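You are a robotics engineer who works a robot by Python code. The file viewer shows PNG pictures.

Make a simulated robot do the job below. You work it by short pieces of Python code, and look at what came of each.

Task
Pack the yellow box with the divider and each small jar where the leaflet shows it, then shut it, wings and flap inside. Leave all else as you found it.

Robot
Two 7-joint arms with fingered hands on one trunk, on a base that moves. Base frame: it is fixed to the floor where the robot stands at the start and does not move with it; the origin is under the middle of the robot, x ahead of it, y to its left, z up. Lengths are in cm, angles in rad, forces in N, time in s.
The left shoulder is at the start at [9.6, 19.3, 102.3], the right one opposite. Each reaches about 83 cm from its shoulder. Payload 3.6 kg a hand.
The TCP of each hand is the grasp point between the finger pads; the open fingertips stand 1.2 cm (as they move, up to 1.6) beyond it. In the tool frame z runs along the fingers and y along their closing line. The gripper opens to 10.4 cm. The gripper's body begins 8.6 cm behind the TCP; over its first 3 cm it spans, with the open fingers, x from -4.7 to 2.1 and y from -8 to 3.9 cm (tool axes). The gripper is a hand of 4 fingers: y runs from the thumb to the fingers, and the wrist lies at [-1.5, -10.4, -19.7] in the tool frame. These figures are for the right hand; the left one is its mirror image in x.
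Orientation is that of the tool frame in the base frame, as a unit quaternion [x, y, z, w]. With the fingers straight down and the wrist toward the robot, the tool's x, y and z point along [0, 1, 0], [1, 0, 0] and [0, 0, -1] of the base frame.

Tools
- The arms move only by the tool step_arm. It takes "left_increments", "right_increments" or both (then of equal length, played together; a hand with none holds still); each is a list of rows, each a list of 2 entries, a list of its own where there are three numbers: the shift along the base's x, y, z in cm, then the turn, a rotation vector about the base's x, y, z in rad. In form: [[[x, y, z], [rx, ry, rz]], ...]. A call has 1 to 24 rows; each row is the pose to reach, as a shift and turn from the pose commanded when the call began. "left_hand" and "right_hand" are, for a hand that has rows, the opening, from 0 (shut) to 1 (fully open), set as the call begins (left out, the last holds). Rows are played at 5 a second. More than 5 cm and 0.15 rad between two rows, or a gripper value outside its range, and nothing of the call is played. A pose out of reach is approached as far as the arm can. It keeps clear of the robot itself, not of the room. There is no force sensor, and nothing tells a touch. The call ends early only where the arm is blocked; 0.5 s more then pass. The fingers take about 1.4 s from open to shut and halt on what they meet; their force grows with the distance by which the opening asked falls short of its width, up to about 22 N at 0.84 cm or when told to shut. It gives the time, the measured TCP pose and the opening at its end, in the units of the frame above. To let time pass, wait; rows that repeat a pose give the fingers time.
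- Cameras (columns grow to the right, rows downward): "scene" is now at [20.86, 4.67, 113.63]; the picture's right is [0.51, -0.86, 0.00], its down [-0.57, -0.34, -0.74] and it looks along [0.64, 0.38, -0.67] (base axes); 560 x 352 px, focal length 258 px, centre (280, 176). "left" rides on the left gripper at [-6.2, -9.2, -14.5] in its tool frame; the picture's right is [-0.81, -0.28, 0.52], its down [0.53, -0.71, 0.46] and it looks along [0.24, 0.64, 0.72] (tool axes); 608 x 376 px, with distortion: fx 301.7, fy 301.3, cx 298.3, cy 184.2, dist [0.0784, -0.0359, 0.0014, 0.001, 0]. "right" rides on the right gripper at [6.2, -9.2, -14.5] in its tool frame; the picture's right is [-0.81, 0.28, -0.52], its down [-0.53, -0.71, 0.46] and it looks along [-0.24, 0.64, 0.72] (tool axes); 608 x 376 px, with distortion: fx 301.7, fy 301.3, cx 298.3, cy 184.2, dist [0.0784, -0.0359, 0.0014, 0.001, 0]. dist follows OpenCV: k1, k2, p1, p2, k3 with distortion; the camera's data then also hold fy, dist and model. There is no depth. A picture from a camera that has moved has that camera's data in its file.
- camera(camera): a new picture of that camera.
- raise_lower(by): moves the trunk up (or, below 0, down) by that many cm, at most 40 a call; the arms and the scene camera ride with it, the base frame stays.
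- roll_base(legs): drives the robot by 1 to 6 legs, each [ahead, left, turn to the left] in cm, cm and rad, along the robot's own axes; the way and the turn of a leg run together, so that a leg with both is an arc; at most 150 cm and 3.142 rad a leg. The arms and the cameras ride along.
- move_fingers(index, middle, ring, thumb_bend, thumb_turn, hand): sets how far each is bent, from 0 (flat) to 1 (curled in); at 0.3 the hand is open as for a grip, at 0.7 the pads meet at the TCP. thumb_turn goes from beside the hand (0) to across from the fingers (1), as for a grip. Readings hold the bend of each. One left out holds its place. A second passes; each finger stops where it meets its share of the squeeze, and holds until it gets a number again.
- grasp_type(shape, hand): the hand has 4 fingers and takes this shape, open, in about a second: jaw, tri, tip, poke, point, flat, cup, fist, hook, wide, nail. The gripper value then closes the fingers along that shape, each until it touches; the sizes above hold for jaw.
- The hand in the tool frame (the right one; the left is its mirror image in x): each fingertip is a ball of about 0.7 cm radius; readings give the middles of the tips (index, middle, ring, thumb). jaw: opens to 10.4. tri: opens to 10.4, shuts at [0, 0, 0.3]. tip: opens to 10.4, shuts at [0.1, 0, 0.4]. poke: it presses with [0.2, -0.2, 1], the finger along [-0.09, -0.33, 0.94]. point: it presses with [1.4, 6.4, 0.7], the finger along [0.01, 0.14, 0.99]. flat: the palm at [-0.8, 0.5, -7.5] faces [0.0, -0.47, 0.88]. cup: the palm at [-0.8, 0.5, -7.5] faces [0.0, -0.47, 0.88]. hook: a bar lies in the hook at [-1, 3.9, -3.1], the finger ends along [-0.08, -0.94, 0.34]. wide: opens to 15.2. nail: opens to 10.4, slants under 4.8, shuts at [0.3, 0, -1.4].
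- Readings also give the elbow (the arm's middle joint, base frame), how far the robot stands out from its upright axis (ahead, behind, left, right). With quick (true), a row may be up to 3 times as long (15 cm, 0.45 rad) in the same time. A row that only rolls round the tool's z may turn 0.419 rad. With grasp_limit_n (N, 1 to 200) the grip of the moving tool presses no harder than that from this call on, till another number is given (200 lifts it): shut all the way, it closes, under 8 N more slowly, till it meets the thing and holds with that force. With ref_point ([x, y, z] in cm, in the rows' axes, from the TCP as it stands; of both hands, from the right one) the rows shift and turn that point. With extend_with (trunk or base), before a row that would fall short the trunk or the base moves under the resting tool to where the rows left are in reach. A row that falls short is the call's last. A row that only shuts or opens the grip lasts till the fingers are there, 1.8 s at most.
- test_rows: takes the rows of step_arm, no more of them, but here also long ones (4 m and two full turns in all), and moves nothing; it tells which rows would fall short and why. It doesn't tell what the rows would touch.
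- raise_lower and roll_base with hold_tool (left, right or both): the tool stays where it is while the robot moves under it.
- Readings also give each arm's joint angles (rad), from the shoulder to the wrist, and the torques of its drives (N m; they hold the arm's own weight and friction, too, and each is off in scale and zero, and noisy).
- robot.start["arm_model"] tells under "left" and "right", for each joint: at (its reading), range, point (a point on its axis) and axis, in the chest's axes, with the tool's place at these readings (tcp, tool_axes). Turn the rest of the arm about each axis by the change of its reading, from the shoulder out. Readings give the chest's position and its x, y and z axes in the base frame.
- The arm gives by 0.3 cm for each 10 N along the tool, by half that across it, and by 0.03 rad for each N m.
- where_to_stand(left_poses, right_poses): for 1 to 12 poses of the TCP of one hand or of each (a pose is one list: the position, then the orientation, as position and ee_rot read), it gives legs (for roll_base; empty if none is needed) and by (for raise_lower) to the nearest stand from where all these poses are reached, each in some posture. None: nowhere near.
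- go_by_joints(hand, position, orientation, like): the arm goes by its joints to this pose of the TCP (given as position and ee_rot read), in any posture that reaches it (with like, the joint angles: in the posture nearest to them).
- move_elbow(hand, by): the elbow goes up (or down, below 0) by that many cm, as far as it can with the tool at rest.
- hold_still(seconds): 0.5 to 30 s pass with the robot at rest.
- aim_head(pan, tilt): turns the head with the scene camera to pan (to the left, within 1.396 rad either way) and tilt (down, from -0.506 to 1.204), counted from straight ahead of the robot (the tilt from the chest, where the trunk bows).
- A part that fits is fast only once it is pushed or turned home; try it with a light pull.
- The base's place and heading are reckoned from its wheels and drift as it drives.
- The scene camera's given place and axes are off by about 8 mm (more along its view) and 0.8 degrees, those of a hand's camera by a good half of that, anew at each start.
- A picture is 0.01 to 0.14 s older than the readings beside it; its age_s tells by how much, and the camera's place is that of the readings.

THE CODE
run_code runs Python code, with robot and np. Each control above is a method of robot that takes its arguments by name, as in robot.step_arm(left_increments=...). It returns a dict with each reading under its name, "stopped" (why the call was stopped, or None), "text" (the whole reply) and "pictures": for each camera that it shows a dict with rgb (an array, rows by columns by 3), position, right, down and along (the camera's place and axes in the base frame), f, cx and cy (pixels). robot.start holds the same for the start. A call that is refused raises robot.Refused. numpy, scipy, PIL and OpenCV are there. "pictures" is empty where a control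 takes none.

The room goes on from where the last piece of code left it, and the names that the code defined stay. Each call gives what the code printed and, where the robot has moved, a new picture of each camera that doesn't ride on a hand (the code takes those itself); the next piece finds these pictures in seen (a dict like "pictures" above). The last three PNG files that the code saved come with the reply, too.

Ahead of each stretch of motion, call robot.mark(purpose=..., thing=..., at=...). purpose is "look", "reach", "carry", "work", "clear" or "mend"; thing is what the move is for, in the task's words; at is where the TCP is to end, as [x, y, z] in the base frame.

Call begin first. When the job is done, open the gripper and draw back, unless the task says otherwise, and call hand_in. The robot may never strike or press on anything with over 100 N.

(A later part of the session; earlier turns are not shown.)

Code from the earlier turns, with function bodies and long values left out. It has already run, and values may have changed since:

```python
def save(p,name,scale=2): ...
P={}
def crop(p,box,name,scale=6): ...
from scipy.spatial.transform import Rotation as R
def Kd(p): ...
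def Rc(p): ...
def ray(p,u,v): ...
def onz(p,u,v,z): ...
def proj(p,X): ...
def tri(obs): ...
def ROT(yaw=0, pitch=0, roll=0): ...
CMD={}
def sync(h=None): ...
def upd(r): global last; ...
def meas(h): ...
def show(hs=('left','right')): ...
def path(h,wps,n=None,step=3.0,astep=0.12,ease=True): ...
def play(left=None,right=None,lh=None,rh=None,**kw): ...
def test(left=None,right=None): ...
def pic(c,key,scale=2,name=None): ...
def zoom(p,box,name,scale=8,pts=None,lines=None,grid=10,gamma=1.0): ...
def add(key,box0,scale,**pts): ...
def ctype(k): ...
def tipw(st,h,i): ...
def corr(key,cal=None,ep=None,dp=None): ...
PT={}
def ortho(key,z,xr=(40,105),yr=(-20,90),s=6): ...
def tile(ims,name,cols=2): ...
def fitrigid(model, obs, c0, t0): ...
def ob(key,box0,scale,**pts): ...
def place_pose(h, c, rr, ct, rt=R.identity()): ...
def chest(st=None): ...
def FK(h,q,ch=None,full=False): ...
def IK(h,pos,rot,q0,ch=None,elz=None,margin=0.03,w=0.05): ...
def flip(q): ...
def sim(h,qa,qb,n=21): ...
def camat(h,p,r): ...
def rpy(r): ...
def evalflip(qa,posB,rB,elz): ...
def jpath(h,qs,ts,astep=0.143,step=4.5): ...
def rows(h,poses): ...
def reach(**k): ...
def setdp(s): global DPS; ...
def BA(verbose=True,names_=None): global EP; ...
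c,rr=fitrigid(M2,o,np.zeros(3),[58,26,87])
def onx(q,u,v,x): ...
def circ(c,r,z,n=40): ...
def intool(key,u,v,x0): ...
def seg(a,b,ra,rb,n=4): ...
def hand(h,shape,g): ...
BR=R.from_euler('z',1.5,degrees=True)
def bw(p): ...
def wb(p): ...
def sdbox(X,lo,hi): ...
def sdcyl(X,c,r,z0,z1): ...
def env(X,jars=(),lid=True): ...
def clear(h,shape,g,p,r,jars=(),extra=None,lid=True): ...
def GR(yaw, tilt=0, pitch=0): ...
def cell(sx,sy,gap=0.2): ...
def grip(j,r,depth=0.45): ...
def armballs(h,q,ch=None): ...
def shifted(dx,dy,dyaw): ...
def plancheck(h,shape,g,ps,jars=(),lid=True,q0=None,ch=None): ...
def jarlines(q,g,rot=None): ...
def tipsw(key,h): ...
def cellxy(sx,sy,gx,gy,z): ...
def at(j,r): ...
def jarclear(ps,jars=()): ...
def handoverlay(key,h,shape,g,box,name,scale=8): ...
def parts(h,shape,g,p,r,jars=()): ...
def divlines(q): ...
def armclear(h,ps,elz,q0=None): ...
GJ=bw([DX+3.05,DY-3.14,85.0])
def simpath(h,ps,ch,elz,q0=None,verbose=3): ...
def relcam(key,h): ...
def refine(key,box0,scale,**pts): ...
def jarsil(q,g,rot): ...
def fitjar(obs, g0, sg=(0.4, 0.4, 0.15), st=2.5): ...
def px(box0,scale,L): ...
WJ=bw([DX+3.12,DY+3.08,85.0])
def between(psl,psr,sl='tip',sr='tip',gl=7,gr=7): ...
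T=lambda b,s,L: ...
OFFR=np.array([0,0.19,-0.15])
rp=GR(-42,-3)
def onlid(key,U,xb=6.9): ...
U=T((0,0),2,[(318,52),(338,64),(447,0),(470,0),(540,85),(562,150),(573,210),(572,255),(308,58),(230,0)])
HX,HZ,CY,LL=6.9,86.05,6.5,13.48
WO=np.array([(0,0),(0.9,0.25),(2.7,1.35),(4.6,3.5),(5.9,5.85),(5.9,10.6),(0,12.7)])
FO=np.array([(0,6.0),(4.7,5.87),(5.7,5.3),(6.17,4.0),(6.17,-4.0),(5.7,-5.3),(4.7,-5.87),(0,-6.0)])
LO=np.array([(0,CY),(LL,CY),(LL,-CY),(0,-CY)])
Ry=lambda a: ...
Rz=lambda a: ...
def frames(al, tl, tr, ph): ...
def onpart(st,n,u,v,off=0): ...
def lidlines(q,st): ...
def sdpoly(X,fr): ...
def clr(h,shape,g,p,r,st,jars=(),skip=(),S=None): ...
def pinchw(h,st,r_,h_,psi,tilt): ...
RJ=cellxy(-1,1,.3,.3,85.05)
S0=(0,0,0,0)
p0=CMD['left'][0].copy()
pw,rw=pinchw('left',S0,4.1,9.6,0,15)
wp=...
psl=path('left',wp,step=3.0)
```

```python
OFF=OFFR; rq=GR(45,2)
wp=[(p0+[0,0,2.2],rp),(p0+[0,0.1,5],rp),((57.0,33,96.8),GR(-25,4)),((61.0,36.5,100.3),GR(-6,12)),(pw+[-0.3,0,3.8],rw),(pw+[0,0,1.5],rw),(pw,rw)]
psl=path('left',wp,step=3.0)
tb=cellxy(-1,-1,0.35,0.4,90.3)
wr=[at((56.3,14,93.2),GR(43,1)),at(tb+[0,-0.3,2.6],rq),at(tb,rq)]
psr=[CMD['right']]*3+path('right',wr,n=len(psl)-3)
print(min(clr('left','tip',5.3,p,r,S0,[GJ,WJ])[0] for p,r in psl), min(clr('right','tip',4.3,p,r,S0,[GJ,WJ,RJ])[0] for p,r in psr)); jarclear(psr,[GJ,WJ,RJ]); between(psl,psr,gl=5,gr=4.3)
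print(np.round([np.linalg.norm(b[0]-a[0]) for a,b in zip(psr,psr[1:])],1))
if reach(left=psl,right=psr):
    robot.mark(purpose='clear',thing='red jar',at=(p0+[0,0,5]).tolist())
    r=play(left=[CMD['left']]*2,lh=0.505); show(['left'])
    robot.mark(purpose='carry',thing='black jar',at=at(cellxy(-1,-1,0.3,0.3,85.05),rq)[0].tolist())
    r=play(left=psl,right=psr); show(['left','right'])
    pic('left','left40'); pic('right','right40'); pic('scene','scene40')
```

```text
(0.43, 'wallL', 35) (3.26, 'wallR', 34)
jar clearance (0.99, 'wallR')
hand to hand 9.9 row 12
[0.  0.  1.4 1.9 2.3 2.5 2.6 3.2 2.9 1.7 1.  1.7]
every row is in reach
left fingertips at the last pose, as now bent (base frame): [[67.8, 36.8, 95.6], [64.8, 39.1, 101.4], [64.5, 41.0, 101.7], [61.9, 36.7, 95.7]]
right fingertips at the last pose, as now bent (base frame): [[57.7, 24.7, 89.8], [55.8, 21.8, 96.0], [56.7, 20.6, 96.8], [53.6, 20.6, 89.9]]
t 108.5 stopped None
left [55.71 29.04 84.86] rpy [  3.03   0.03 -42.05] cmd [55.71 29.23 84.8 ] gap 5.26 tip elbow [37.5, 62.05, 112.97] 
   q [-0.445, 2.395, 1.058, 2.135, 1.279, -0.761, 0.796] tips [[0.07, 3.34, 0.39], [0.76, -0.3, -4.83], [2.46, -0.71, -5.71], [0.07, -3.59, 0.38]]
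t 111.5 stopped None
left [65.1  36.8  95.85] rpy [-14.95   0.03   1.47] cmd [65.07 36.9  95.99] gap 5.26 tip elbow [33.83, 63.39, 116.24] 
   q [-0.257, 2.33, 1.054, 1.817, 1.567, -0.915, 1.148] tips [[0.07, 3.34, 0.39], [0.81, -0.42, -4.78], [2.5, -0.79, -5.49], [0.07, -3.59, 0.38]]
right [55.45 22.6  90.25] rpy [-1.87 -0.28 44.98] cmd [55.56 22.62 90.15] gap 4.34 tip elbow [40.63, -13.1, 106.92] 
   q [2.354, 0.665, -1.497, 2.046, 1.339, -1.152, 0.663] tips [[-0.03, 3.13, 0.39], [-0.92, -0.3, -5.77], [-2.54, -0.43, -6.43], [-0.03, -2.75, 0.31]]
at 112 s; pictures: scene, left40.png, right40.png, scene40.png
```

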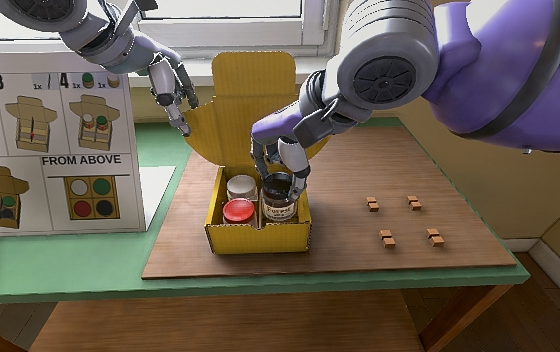

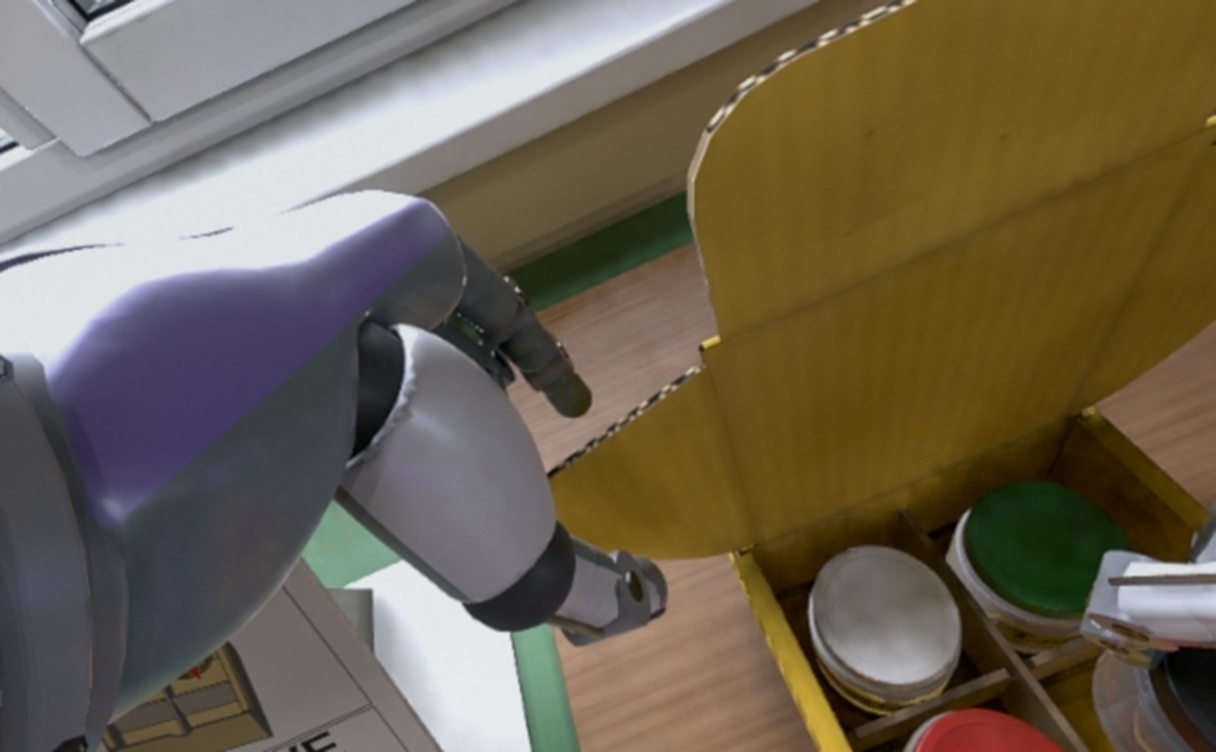

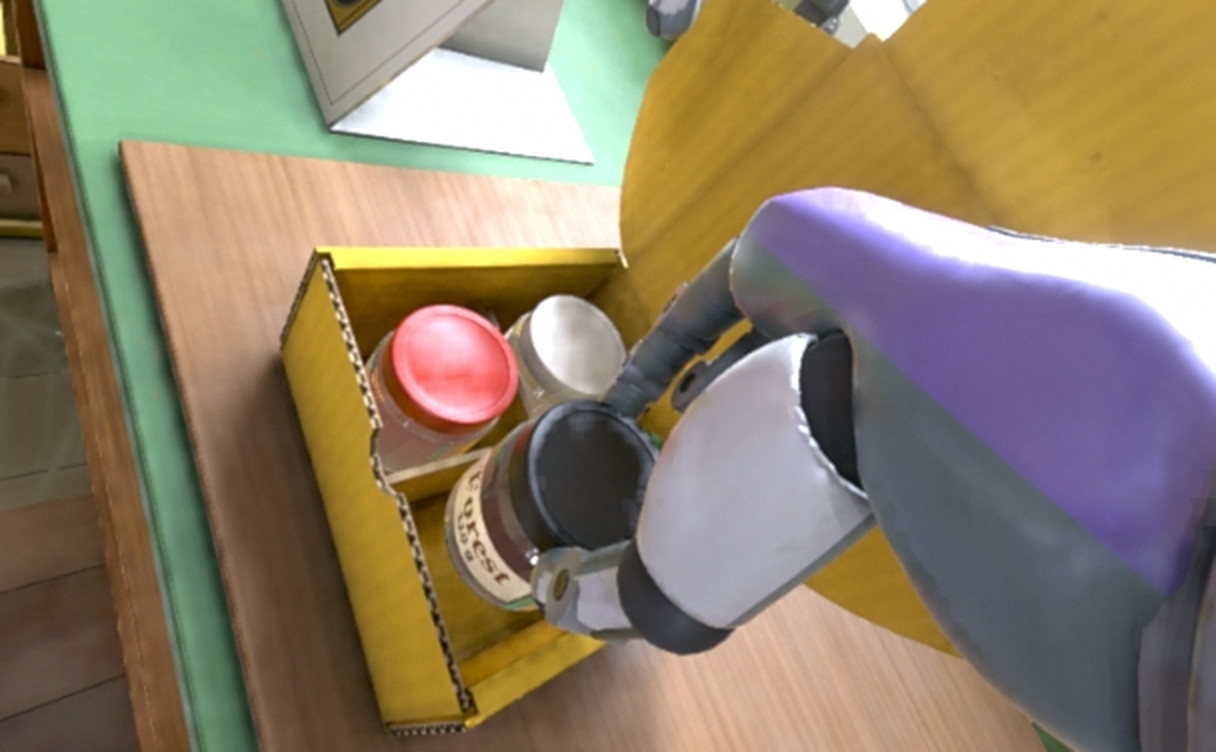

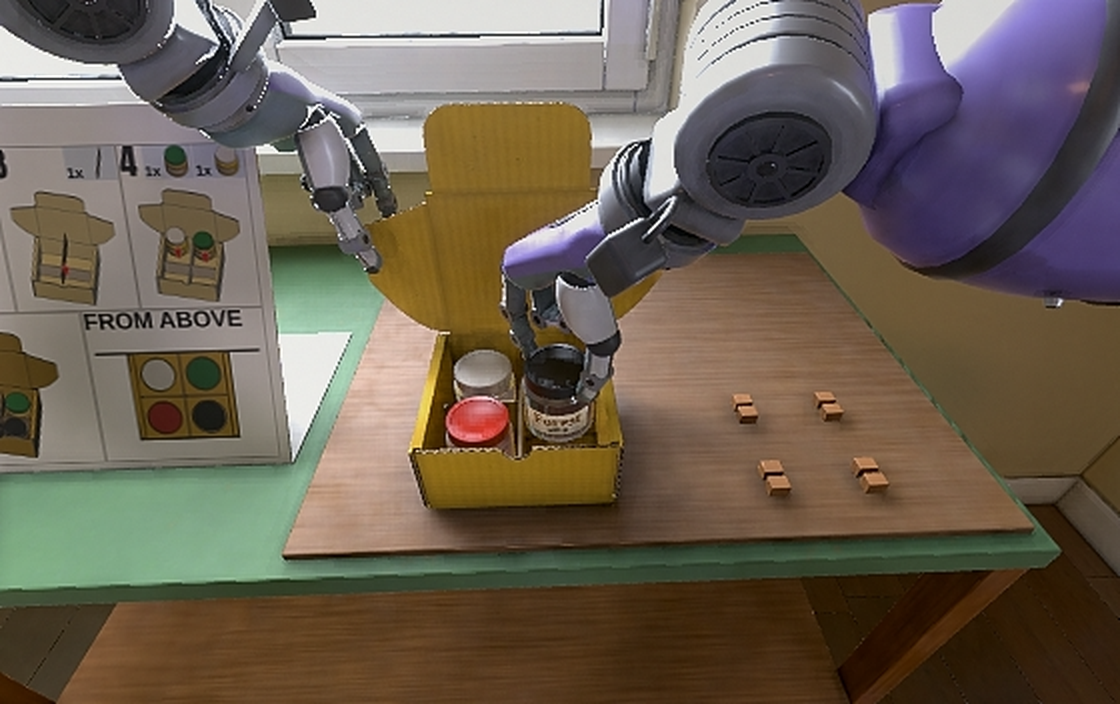

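```python
names=['wRbo','wLbo','wRfo','wLfo','notchL','notchR','fbl','fbr','cross','hingeR','hingeL','wingL','wingLk','lidTR','lidTL']
XN=np.array([PT[k] for k in names]); g=tb.copy()
q=corr('left40'); zoom(P['left40'],(260,0,608,376),'a.png',3,pts=proj(q,XN[[0,1,8,9,10,13,14]]),lines=jarlines(q,g)+divlines(q)+lidlines(q,S0),grid=20)
q=corr('right40'); zoom(P['right40'],(120,100,360,376),'b.png',4,pts=proj(q,XN),lines=jarlines(q,g)+divlines(q),grid=20)
q=corr('scene40'); zoom(P['scene40'],(190,150,330,265),'c.png',8,pts=proj(q,XN),lines=jarlines(q,g)+divlines(q),grid=20)
```

```text
at 112 s; pictures: a.png, b.png, c.png
```

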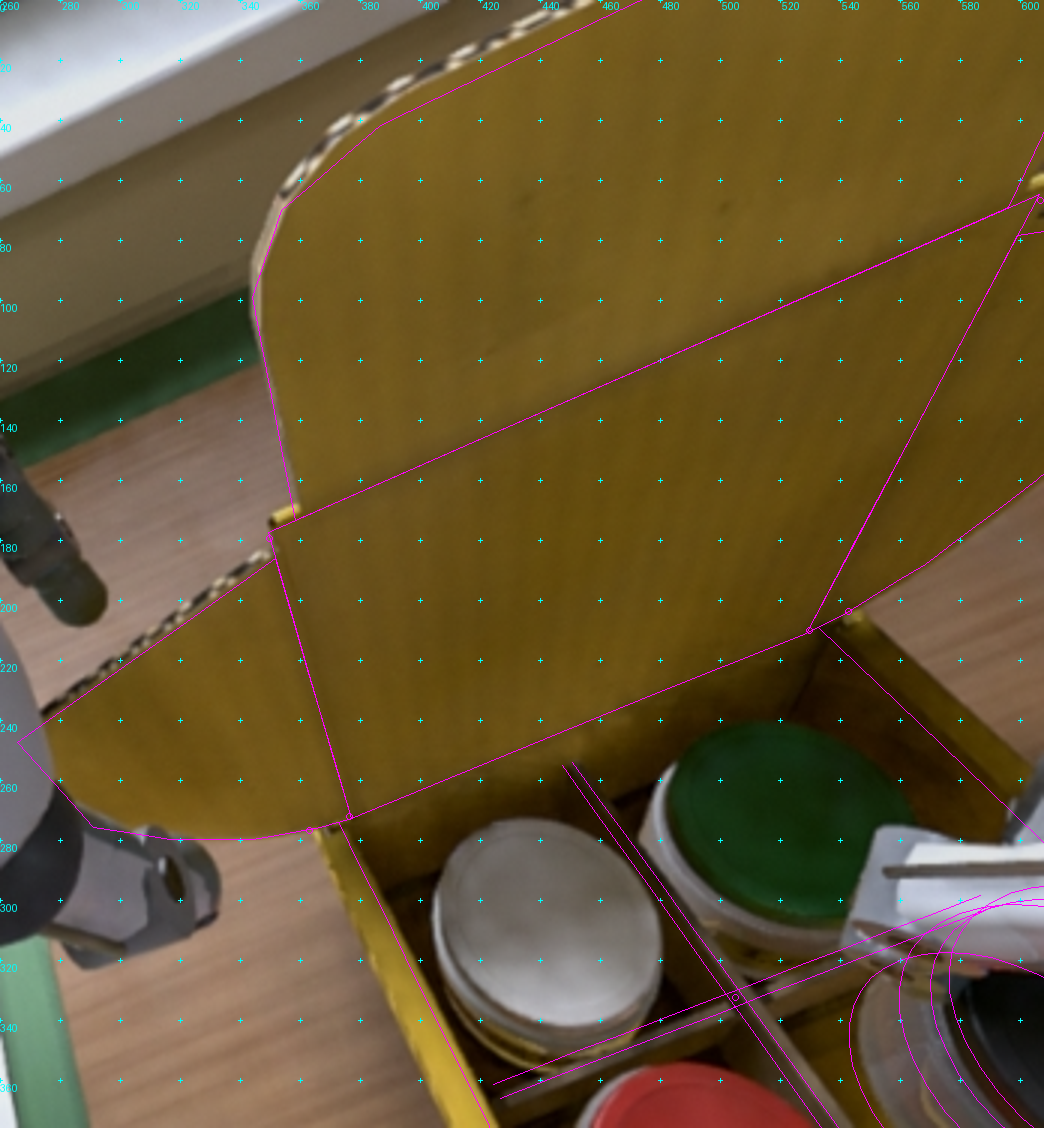

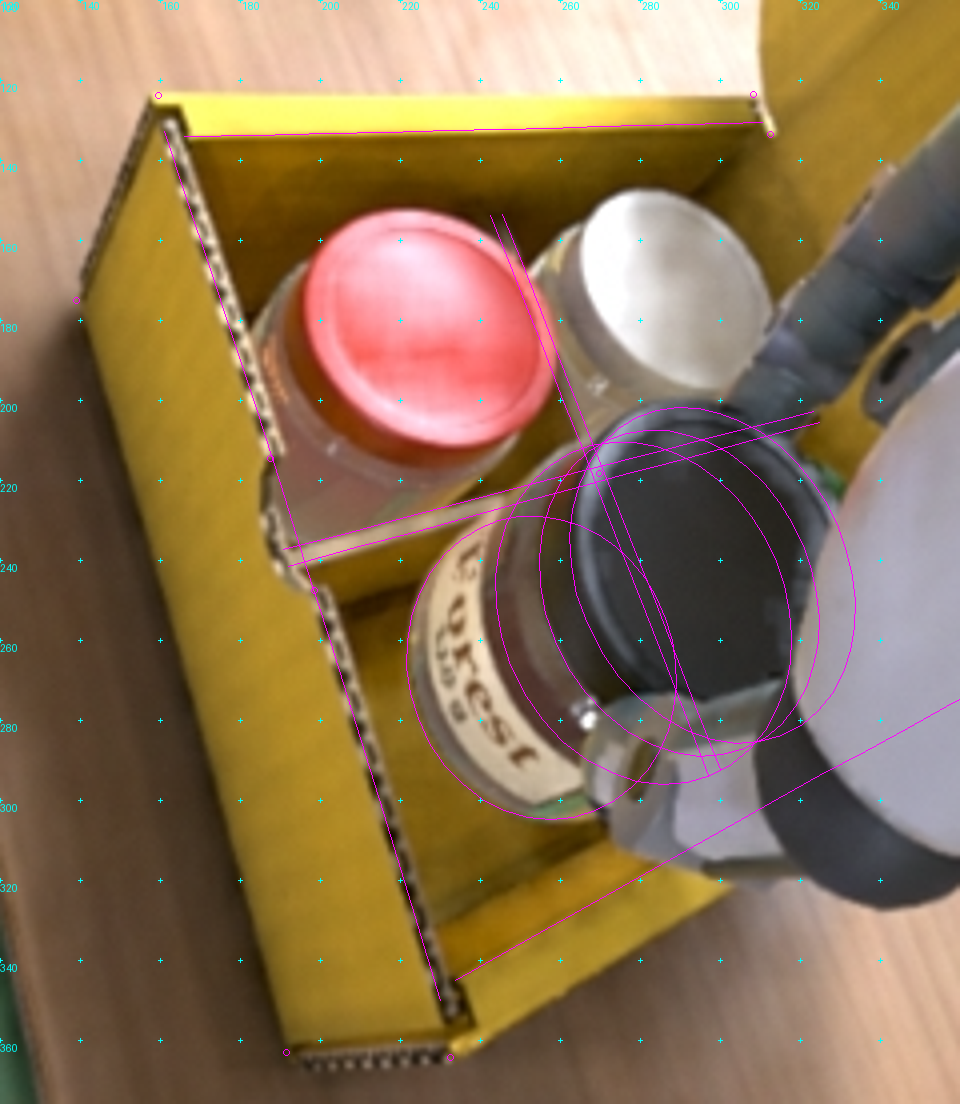

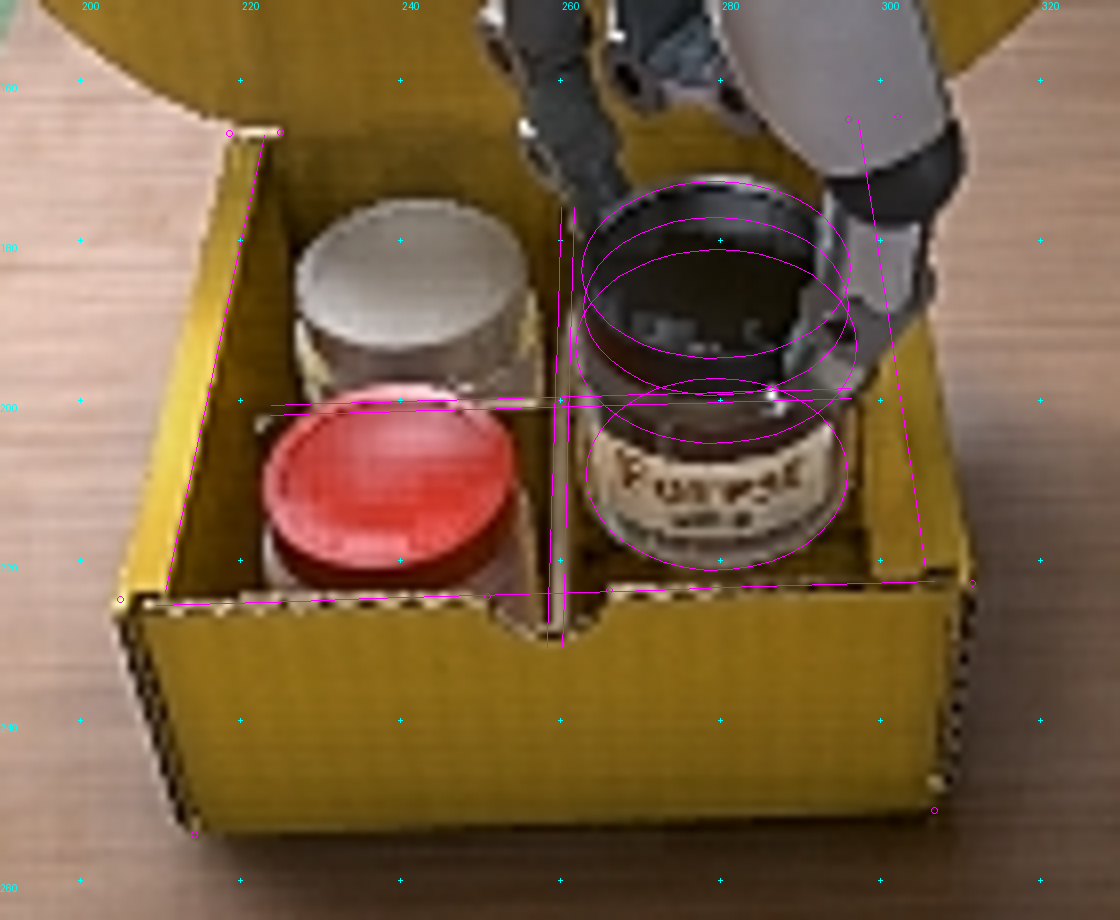

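```python
p0=CMD['right'][0].copy(); rq=GR(45,1)
psr=path('right',[(p0+[0,0,-2.5],rq),(np.r_[p0[:2]+[0.03,0.08],84.8],rq)],step=1.2)
print(min(clr('right','tip',4.3,p,r,S0,[GJ,WJ,RJ])[0] for p,r in psr))
if reach(right=psr):
    robot.mark(purpose='carry',thing='black jar',at=psr[-1][0].tolist())
    r=play(right=psr); show(['right'])
    pic('left','left41'); pic('right','right41'); pic('scene','scene41')
    BJ=cellxy(-1,-1,.3,.3,85.05)
    q=corr('scene41'); zoom(P['scene41'],(190,150,330,265),'scene41.png',8,lines=jarlines(q,BJ)+divlines(q),grid=20)
```

```text
(0.17, 'wallR', 36)
every row is in reach
right fingertips at the last pose, as now bent (base frame): [[57.7, 24.8, 84.5], [55.9, 21.8, 90.7], [56.8, 20.6, 91.4], [53.6, 20.7, 84.6]]
t 113.0 stopped None
right [55.51 22.77 84.82] rpy [-1.02  0.07 45.08] cmd [55.59 22.7  84.8 ] gap 4.34 tip elbow [40.72, -13.38, 104.18] 
   q [2.262, 0.672, -1.564, 2.061, 1.215, -1.075, 0.7] tips [[-0.03, 3.13, 0.39], [-0.92, -0.3, -5.77], [-2.54, -0.43, -6.43], [-0.03, -2.75, 0.31]]
at 113 s; pictures: scene, left41.png, right41.png, scene41.png
```

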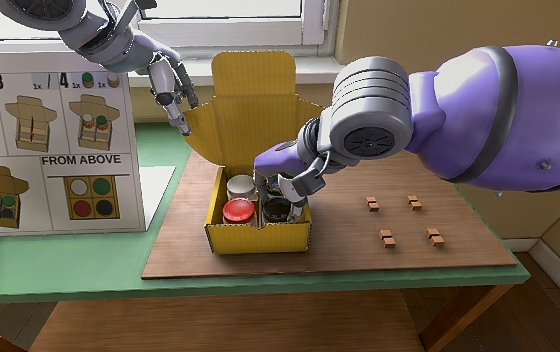

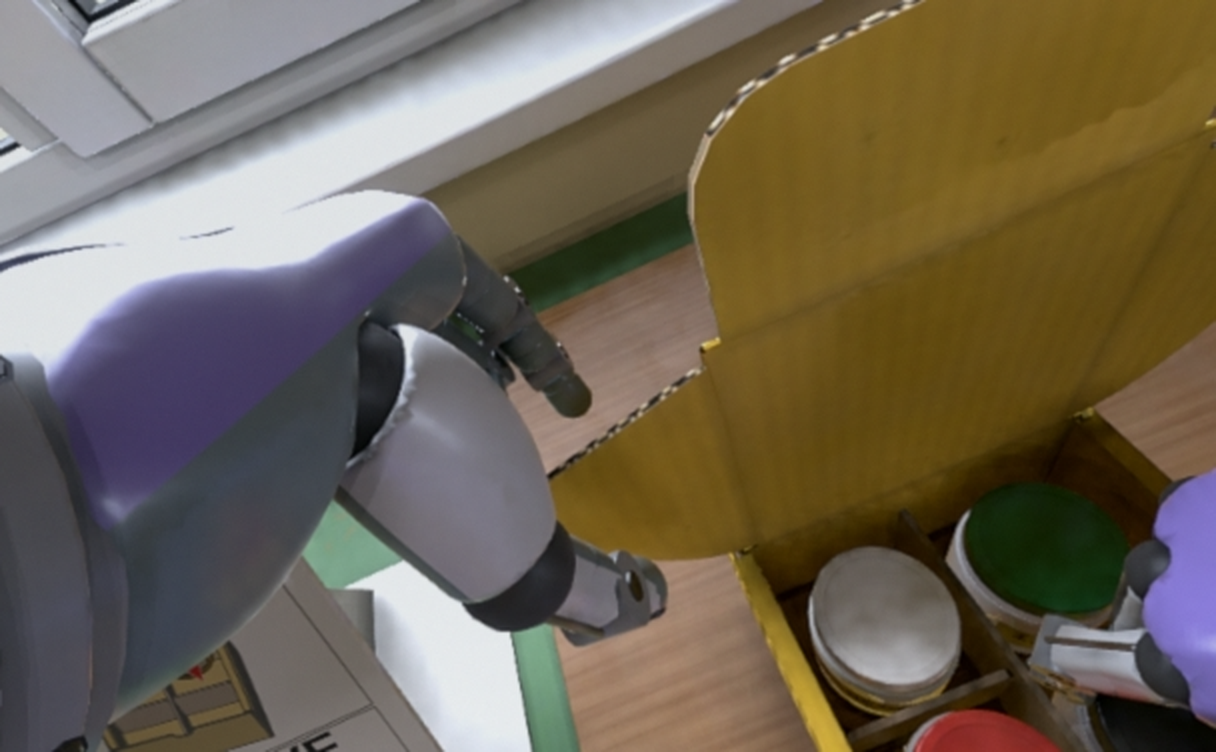

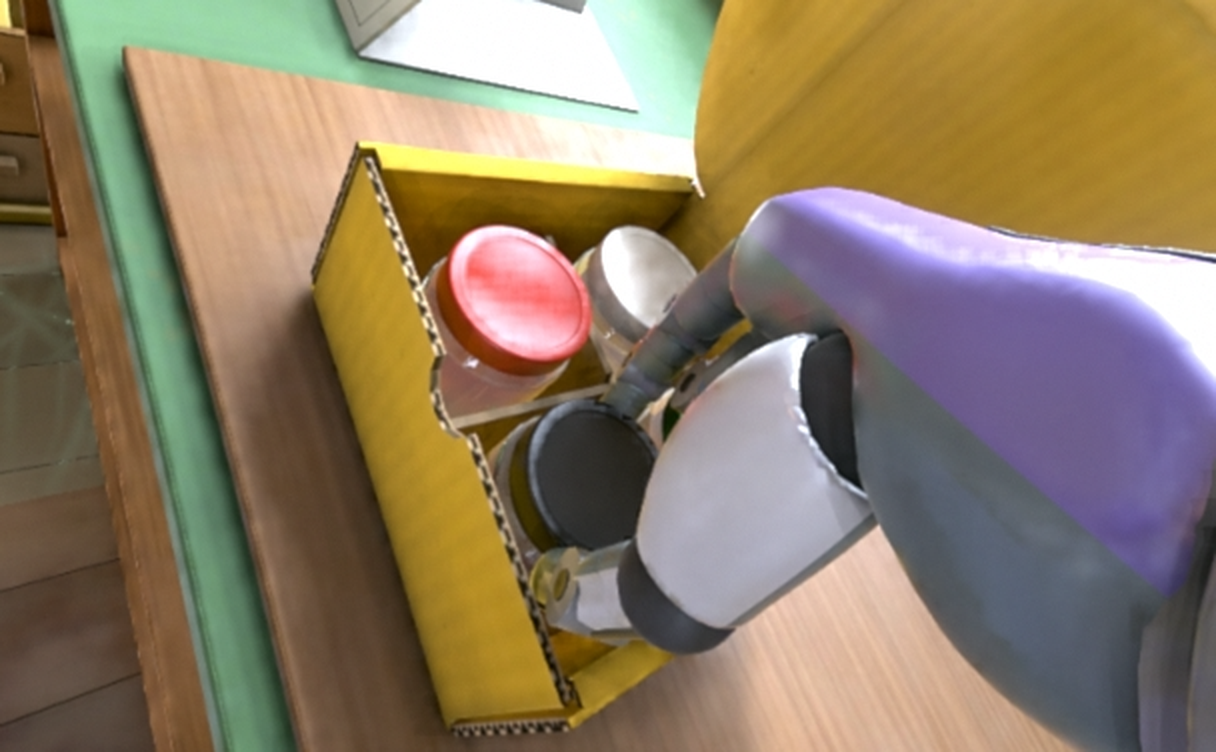

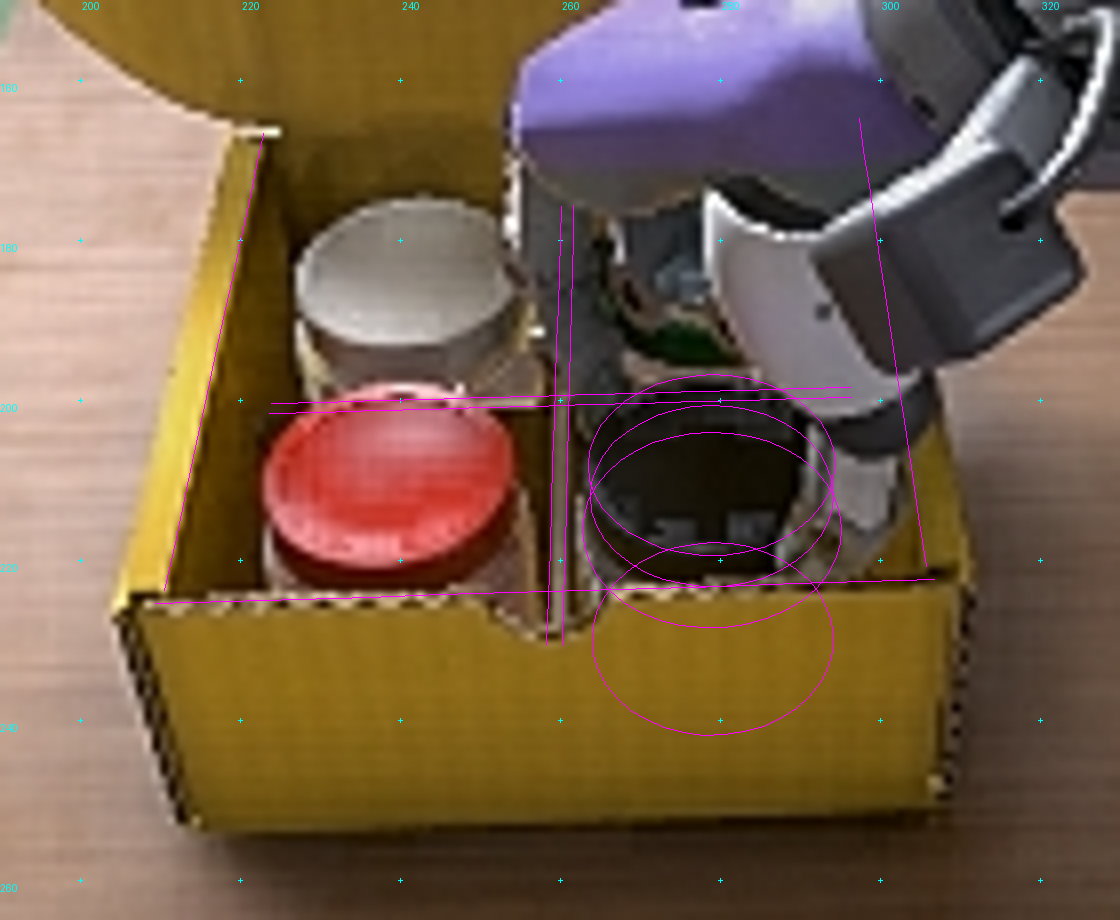

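```python
def tipat(h,x,rot,g=5.3):  # TCP pose that puts the index tip's middle at x
    return np.array(x)-rot.apply([0.0,g/2+0.7,0.39]),rot
rf=GR(15,-15)
p0=CMD['right'][0].copy(); pf,_=tipat('right',onpart(S0,'flap',4.4,-2.0,1.5),rf); print(pf)
wr=[(p0+[0,0,2.2],rq),(p0+[0,-0.1,5],rq),((56.3,22.3,99),GR(33,-6)),((58.5,22.4,106),GR(22,-12)),(pf+[-2.2,0,4.0],rf),(pf+[-0.2,0,2.8],rf),(pf,rf)]
psr=path('right',wr,step=3.3)
for p,r in psr: print(p.round(1),clr('right','tip',5.3,p,r,S0,[GJ,WJ,RJ])[:2])
between([CMD['left']]*len(psr),psr,gl=0.3,gr=5.3)
sweep=[tipat('right',onpart((0,0,0,ph),'flap',4.4,-2.0,0.87),rf) for ph in np.linspace(0,100,8)]
print(robot.test_rows(right_increments=rows('right',psr+sweep))['text'])
pl50=pinchw('left',(0,50,0,0),4.1,9.6,58,32)
between([pl50]*len(sweep),sweep,gl=0.3,gr=5.3)
for ph,(p,r) in zip(np.linspace(0,100,8),sweep): print(ph,clr('right','tip',5.3,p,r,(0,50,0,ph),skip=[('flap',[0])])[:2],clr('left','tip',0.3,*pl50,(0,50,0,ph),skip=[('wL',[0,1,2,3,34,35,36])])[:1])
```

```text
[ 63.69  23.29 104.31]
[55.6 22.7 86.4] [(0.52, 'wallR', 34), (0.67, 'front', 34)]
[55.6 22.7 88.5] [(1.63, 'wallR', 34), (1.8, 'front', 34)]
[55.6 22.6 91. ] [(3.96, 'wallR', 34), (4.1, 'front', 34)]
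[55.8 22.4 93.9] [(4.0, 'flap', 54), (4.48, 'lid', 32)]
[56.  22.3 96.9] [(3.58, 'flap', 54), (4.77, 'lid', 30)]
[ 56.5  22.3 100.1] [(3.73, 'flap', 32), (4.96, 'lid', 2)]
[ 57.3  22.3 103.3] [(3.38, 'flap', 6), (5.36, 'lid', 0)]
[ 58.5  22.4 106. ] [(2.65, 'flap', 2), (6.35, 'lid', 0)]
[ 60.6  23.1 108. ] [(1.72, 'flap', 0), (7.44, 'lid', 0)]
[ 63.   23.3 107.7] [(0.95, 'flap', 0), (6.99, 'lid', 0)]
[ 63.6  23.3 106.1] [(0.52, 'flap', 0), (5.48, 'lid', 0)]
[ 63.7  23.3 104.3] [(0.59, 'flap', 0), (3.78, 'lid', 0)]
hand to hand 8.49 row 6
every row is in reach
right fingertips at the last pose, as now bent (base frame): [[60.6, 24.0, 99.7], [57.9, 20.7, 105.4], [58.2, 19.0, 105.7], [55.0, 22.4, 99.8]]
hand to hand 2.92 row 7
0.0 [(0.16, 'flap', 1), (3.62, 'lid', 0)] [(0.84, 'wL', 37)]
14.285714285714286 [(0.33, 'flap', 1), (3.63, 'lid', 0)] [(0.84, 'wL', 37)]
28.571428571428573 [(0.48, 'flap', 1), (3.64, 'lid', 0)] [(0.84, 'wL', 37)]
42.85714285714286 [(0.6, 'flap', 1), (3.65, 'lid', 0)] [(0.84, 'wL', 37)]
57.142857142857146 [(0.67, 'flap', 1), (3.66, 'lid', 0)] [(0.84, 'wL', 37)]
71.42857142857143 [(0.7, 'flap', 1), (3.66, 'lid', 0)] [(0.84, 'wL', 37)]
85.71428571428572 [(0.68, 'flap', 1), (3.59, 'lid', 1)] [(0.84, 'wL', 37)]
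100.0 [(0.61, 'flap', 1), (3.27, 'lid', 2)] [(0.84, 'wL', 37)]
at 113 s; pictures: scene
```

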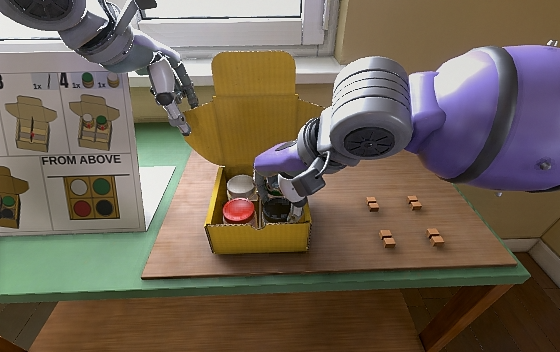

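```python
rf=GR(15,-20); FY=-3.0
pf,_=tipat('right',onpart(S0,'flap',4.4,FY,1.7),rf)
wr=[(p0+[0,0,2.2],rq),(p0+[0,-0.1,5],rq),((56.3,22.0,99),GR(33,-8)),((58.5,21.8,106),GR(22,-16)),(pf+[-2.2,0,4.2],rf),(pf+[0,0,3.0],rf),(pf,rf)]
psr=path('right',wr,step=3.3)
print(min(clr('right','tip',5.3,p,r,S0,[GJ,WJ,RJ])[0] for p,r in psr[2:]))
if reach(right=psr):
    robot.mark(purpose='clear',thing='black jar',at=(p0+[0,0,5]).tolist())
    r=play(right=[CMD['right']]*2,rh=0.505); show(['right'])
    robot.mark(purpose='reach',thing='flap and left wing of the yellow box',at=pf.tolist())
    r=play(left=[CMD['left']]*len(psr),right=psr,lh=0.0,grasp_limit_n=10); show(['left','right'])
    pic('left','left42'); pic('right','right42'); pic('scene','scene42')
```

```text
(0.79, 'flap', 0)
every row is in reach
right fingertips at the last pose, as now bent (base frame): [[66.8, 23.1, 104.0], [64.3, 19.4, 109.5], [64.5, 17.6, 109.6], [61.2, 21.6, 104.1]]
t 114.5 stopped None
right [55.51 22.78 84.84] rpy [-1.13  0.03 45.08] cmd [55.59 22.7  84.8 ] gap 5.21 tip elbow [40.92, -13.36, 103.98] 
   q [2.262, 0.672, -1.564, 2.061, 1.215, -1.075, 0.7] tips [[0.07, 3.41, 0.41], [-0.88, -0.22, -4.8], [-2.55, -0.7, -5.72], [-0.02, -3.36, 0.31]]
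t 117.4 stopped None
left [65.23 36.98 95.99] rpy [-14.95   0.03   1.47] cmd [65.07 36.9  95.99] gap 0.03 tip elbow [33.98, 63.28, 116.31] 
   q [-0.258, 2.328, 1.052, 1.817, 1.564, -0.913, 1.15] tips [[-0.37, 0.54, 0.46], [0.79, -0.36, -5.33], [2.56, -0.63, -6.2], [-0.12, -0.83, 0.32]]
right [ 63.73  22.19 104.4 ] rpy [19.86 -0.16 15.07] cmd [ 63.92  22.26 104.3 ] gap 5.19 tip elbow [41.01, -10.91, 111.49] 
   q [2.506, 0.579, -1.36, 1.595, 1.569, -1.26, 0.939] tips [[-0.01, 3.25, 0.33], [-0.88, -0.38, -4.82], [-2.53, -0.76, -5.62], [-0.02, -3.36, 0.31]]
at 118 s; pictures: scene, left42.png, right42.png, scene42.png
```

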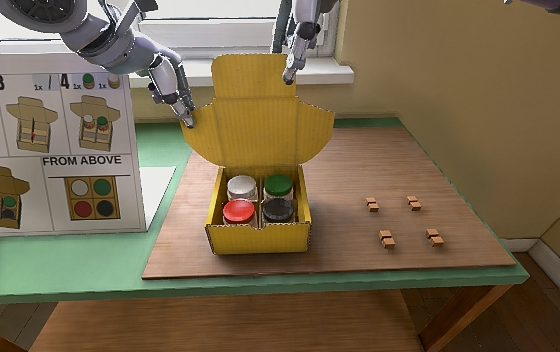

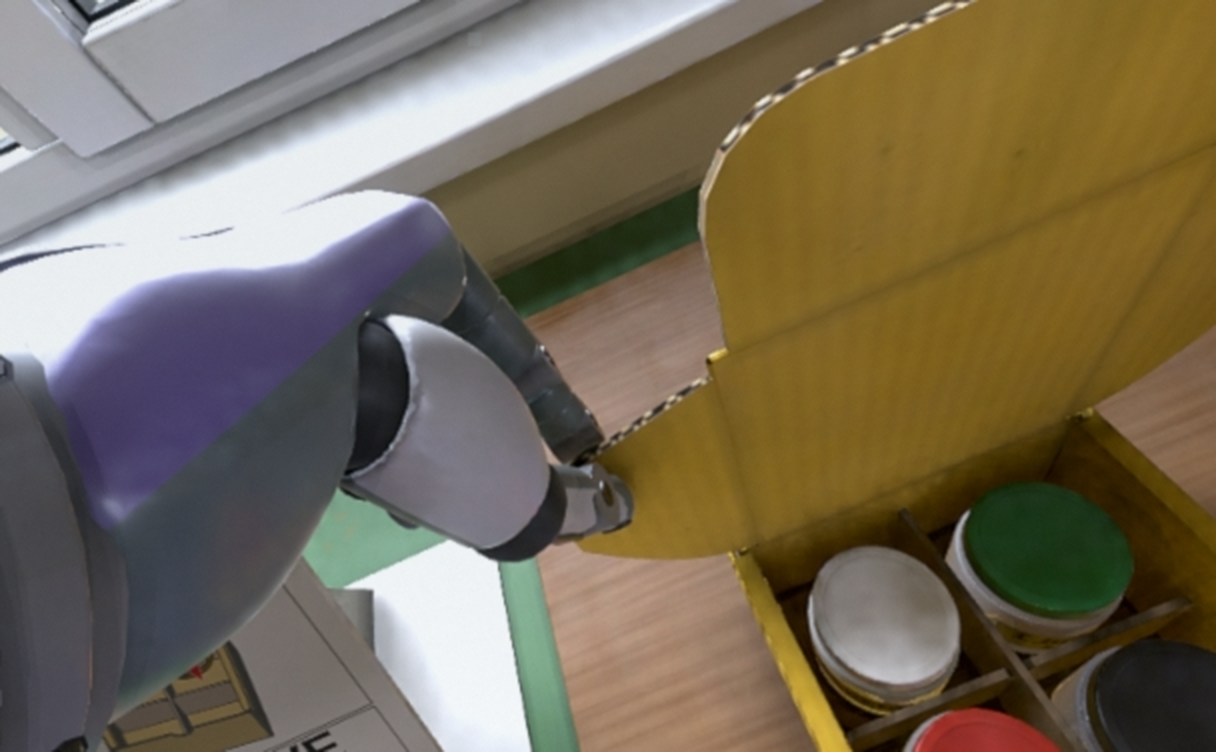

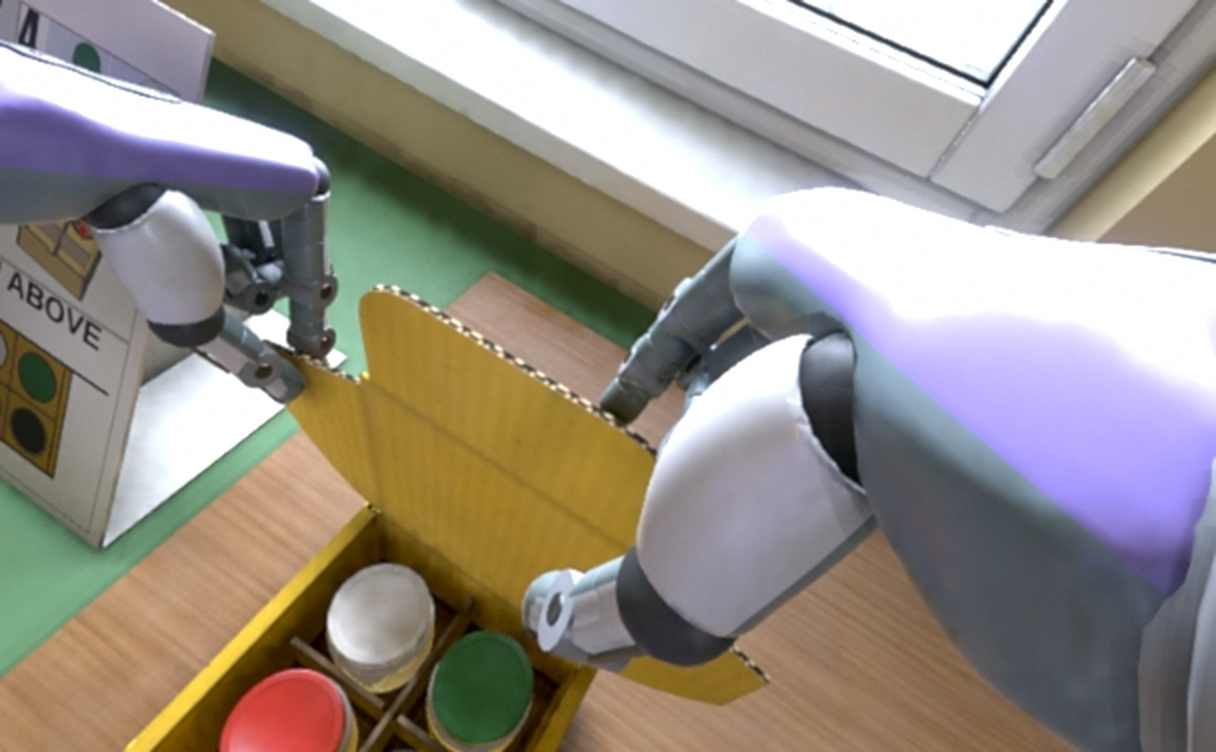

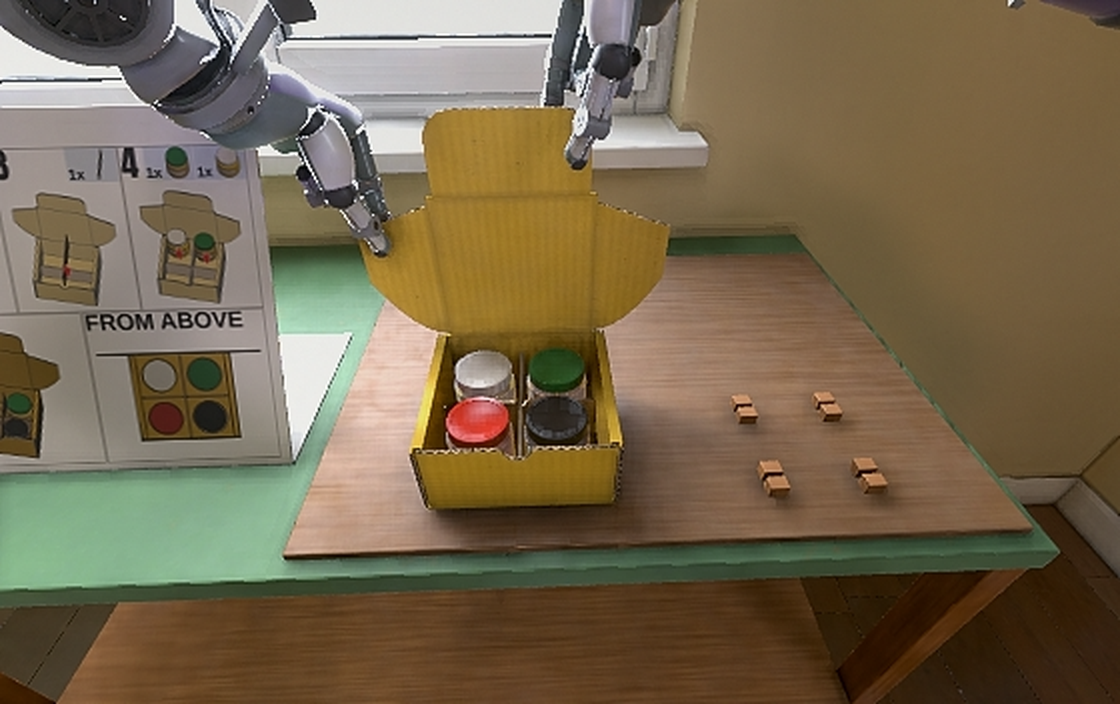

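```python
ths=50*np.array([0.08,0.22,0.39,0.57,0.74,0.89,1.0])
turn=[pinchw('left',(0,th,0,0),4.1,9.6,th+8*min(1,th/20),15+15*th/50) for th in ths]
between(turn,[CMD['right']]*7,gl=0.3,gr=5.3)
rr=[CMD['left'][1]]+[t[1] for t in turn]; print([(b*a.inv()).magnitude().round(3) for a,b in zip(rr,rr[1:])])
turn=path('left',turn,n=9,ease=False)
if reach(left=turn):
    robot.mark(purpose='work',thing='left wing of the yellow box',at=turn[-1][0].tolist())
    r=play(left=turn); show(['left'])
    pic('left','left43'); pic('right','right43'); pic('scene','scene43')
    S1=(0,50,0,0)
    for k in ('left43','right43','scene43'): zoom(P[k],(0,0,P[k]['rgb'].shape[1],P[k]['rgb'].shape[0]),k+'.png',2,lines=lidlines(corr(k),S1),grid=0)
```

```text
hand to hand 6.63 row 6
Traceback (most recent call last):
  File "code101", line 4, in <module>
    rr=[CMD['left'][1]]+[t[1] for t in turn]; print([(b*a.inv()).magnitude().round(3) for a,b in zip(rr,rr[1:])])
                                                     ^^^^^^^^^^^^^^^^^^^^^^^^^^^^^
AttributeError: 'float' object has no attribute 'round'
at 118 s; pictures: none, as the robot has not moved
```

```python
turn=path('left',turn,n=9,ease=False)
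rr=[CMD['left'][1]]+[t[1] for t in turn]; print([round((b*a.inv()).magnitude(),3) for a,b in zip(rr,rr[1:])])
def over(n,st,keys=('left','right','scene')):
    for k in keys:
        k=k+str(n); zoom(P[k],(0,0,P[k]['rgb'].shape[1],P[k]['rgb'].shape[0]),k+'.png',2,lines=lidlines(corr(k),st),grid=0)
def pics(n,st=None):
    for c in ('left','right','scene'): pic(c,c+str(n))
    if st is not None: over(n,st)
if reach(left=turn):
    robot.mark(purpose='work',thing='left wing of the yellow box',at=turn[-1][0].tolist())
    r=play(left=turn); show(['left']); S1=(0,50,0,0); pics(43,S1)
```

```text
[0.116, 0.116, 0.116, 0.116, 0.116, 0.116, 0.116, 0.116, 0.116]
every row is in reach
left fingertips at the last pose, as now bent (base frame): [[62.4, 35.5, 95.7], [58.7, 36.8, 100.3], [56.9, 37.4, 100.1], [61.6, 34.5, 95.7]]
t 119.8 stopped None
left [61.65 35.35 95.95] rpy [-30.13  -0.19  59.42] cmd [61.82 35.35 95.95] gap 0.03 tip elbow [36.85, 58.57, 117.85] 
   q [-0.304, 2.51, 1.173, 2.1, 1.222, -1.546, 2.637] tips [[-0.11, 0.42, 0.46], [0.73, -0.15, -5.83], [2.59, -0.41, -6.61], [0.4, -0.79, 0.18]]
at 120 s; pictures: scene, left43.png, right43.png, scene43.png
```

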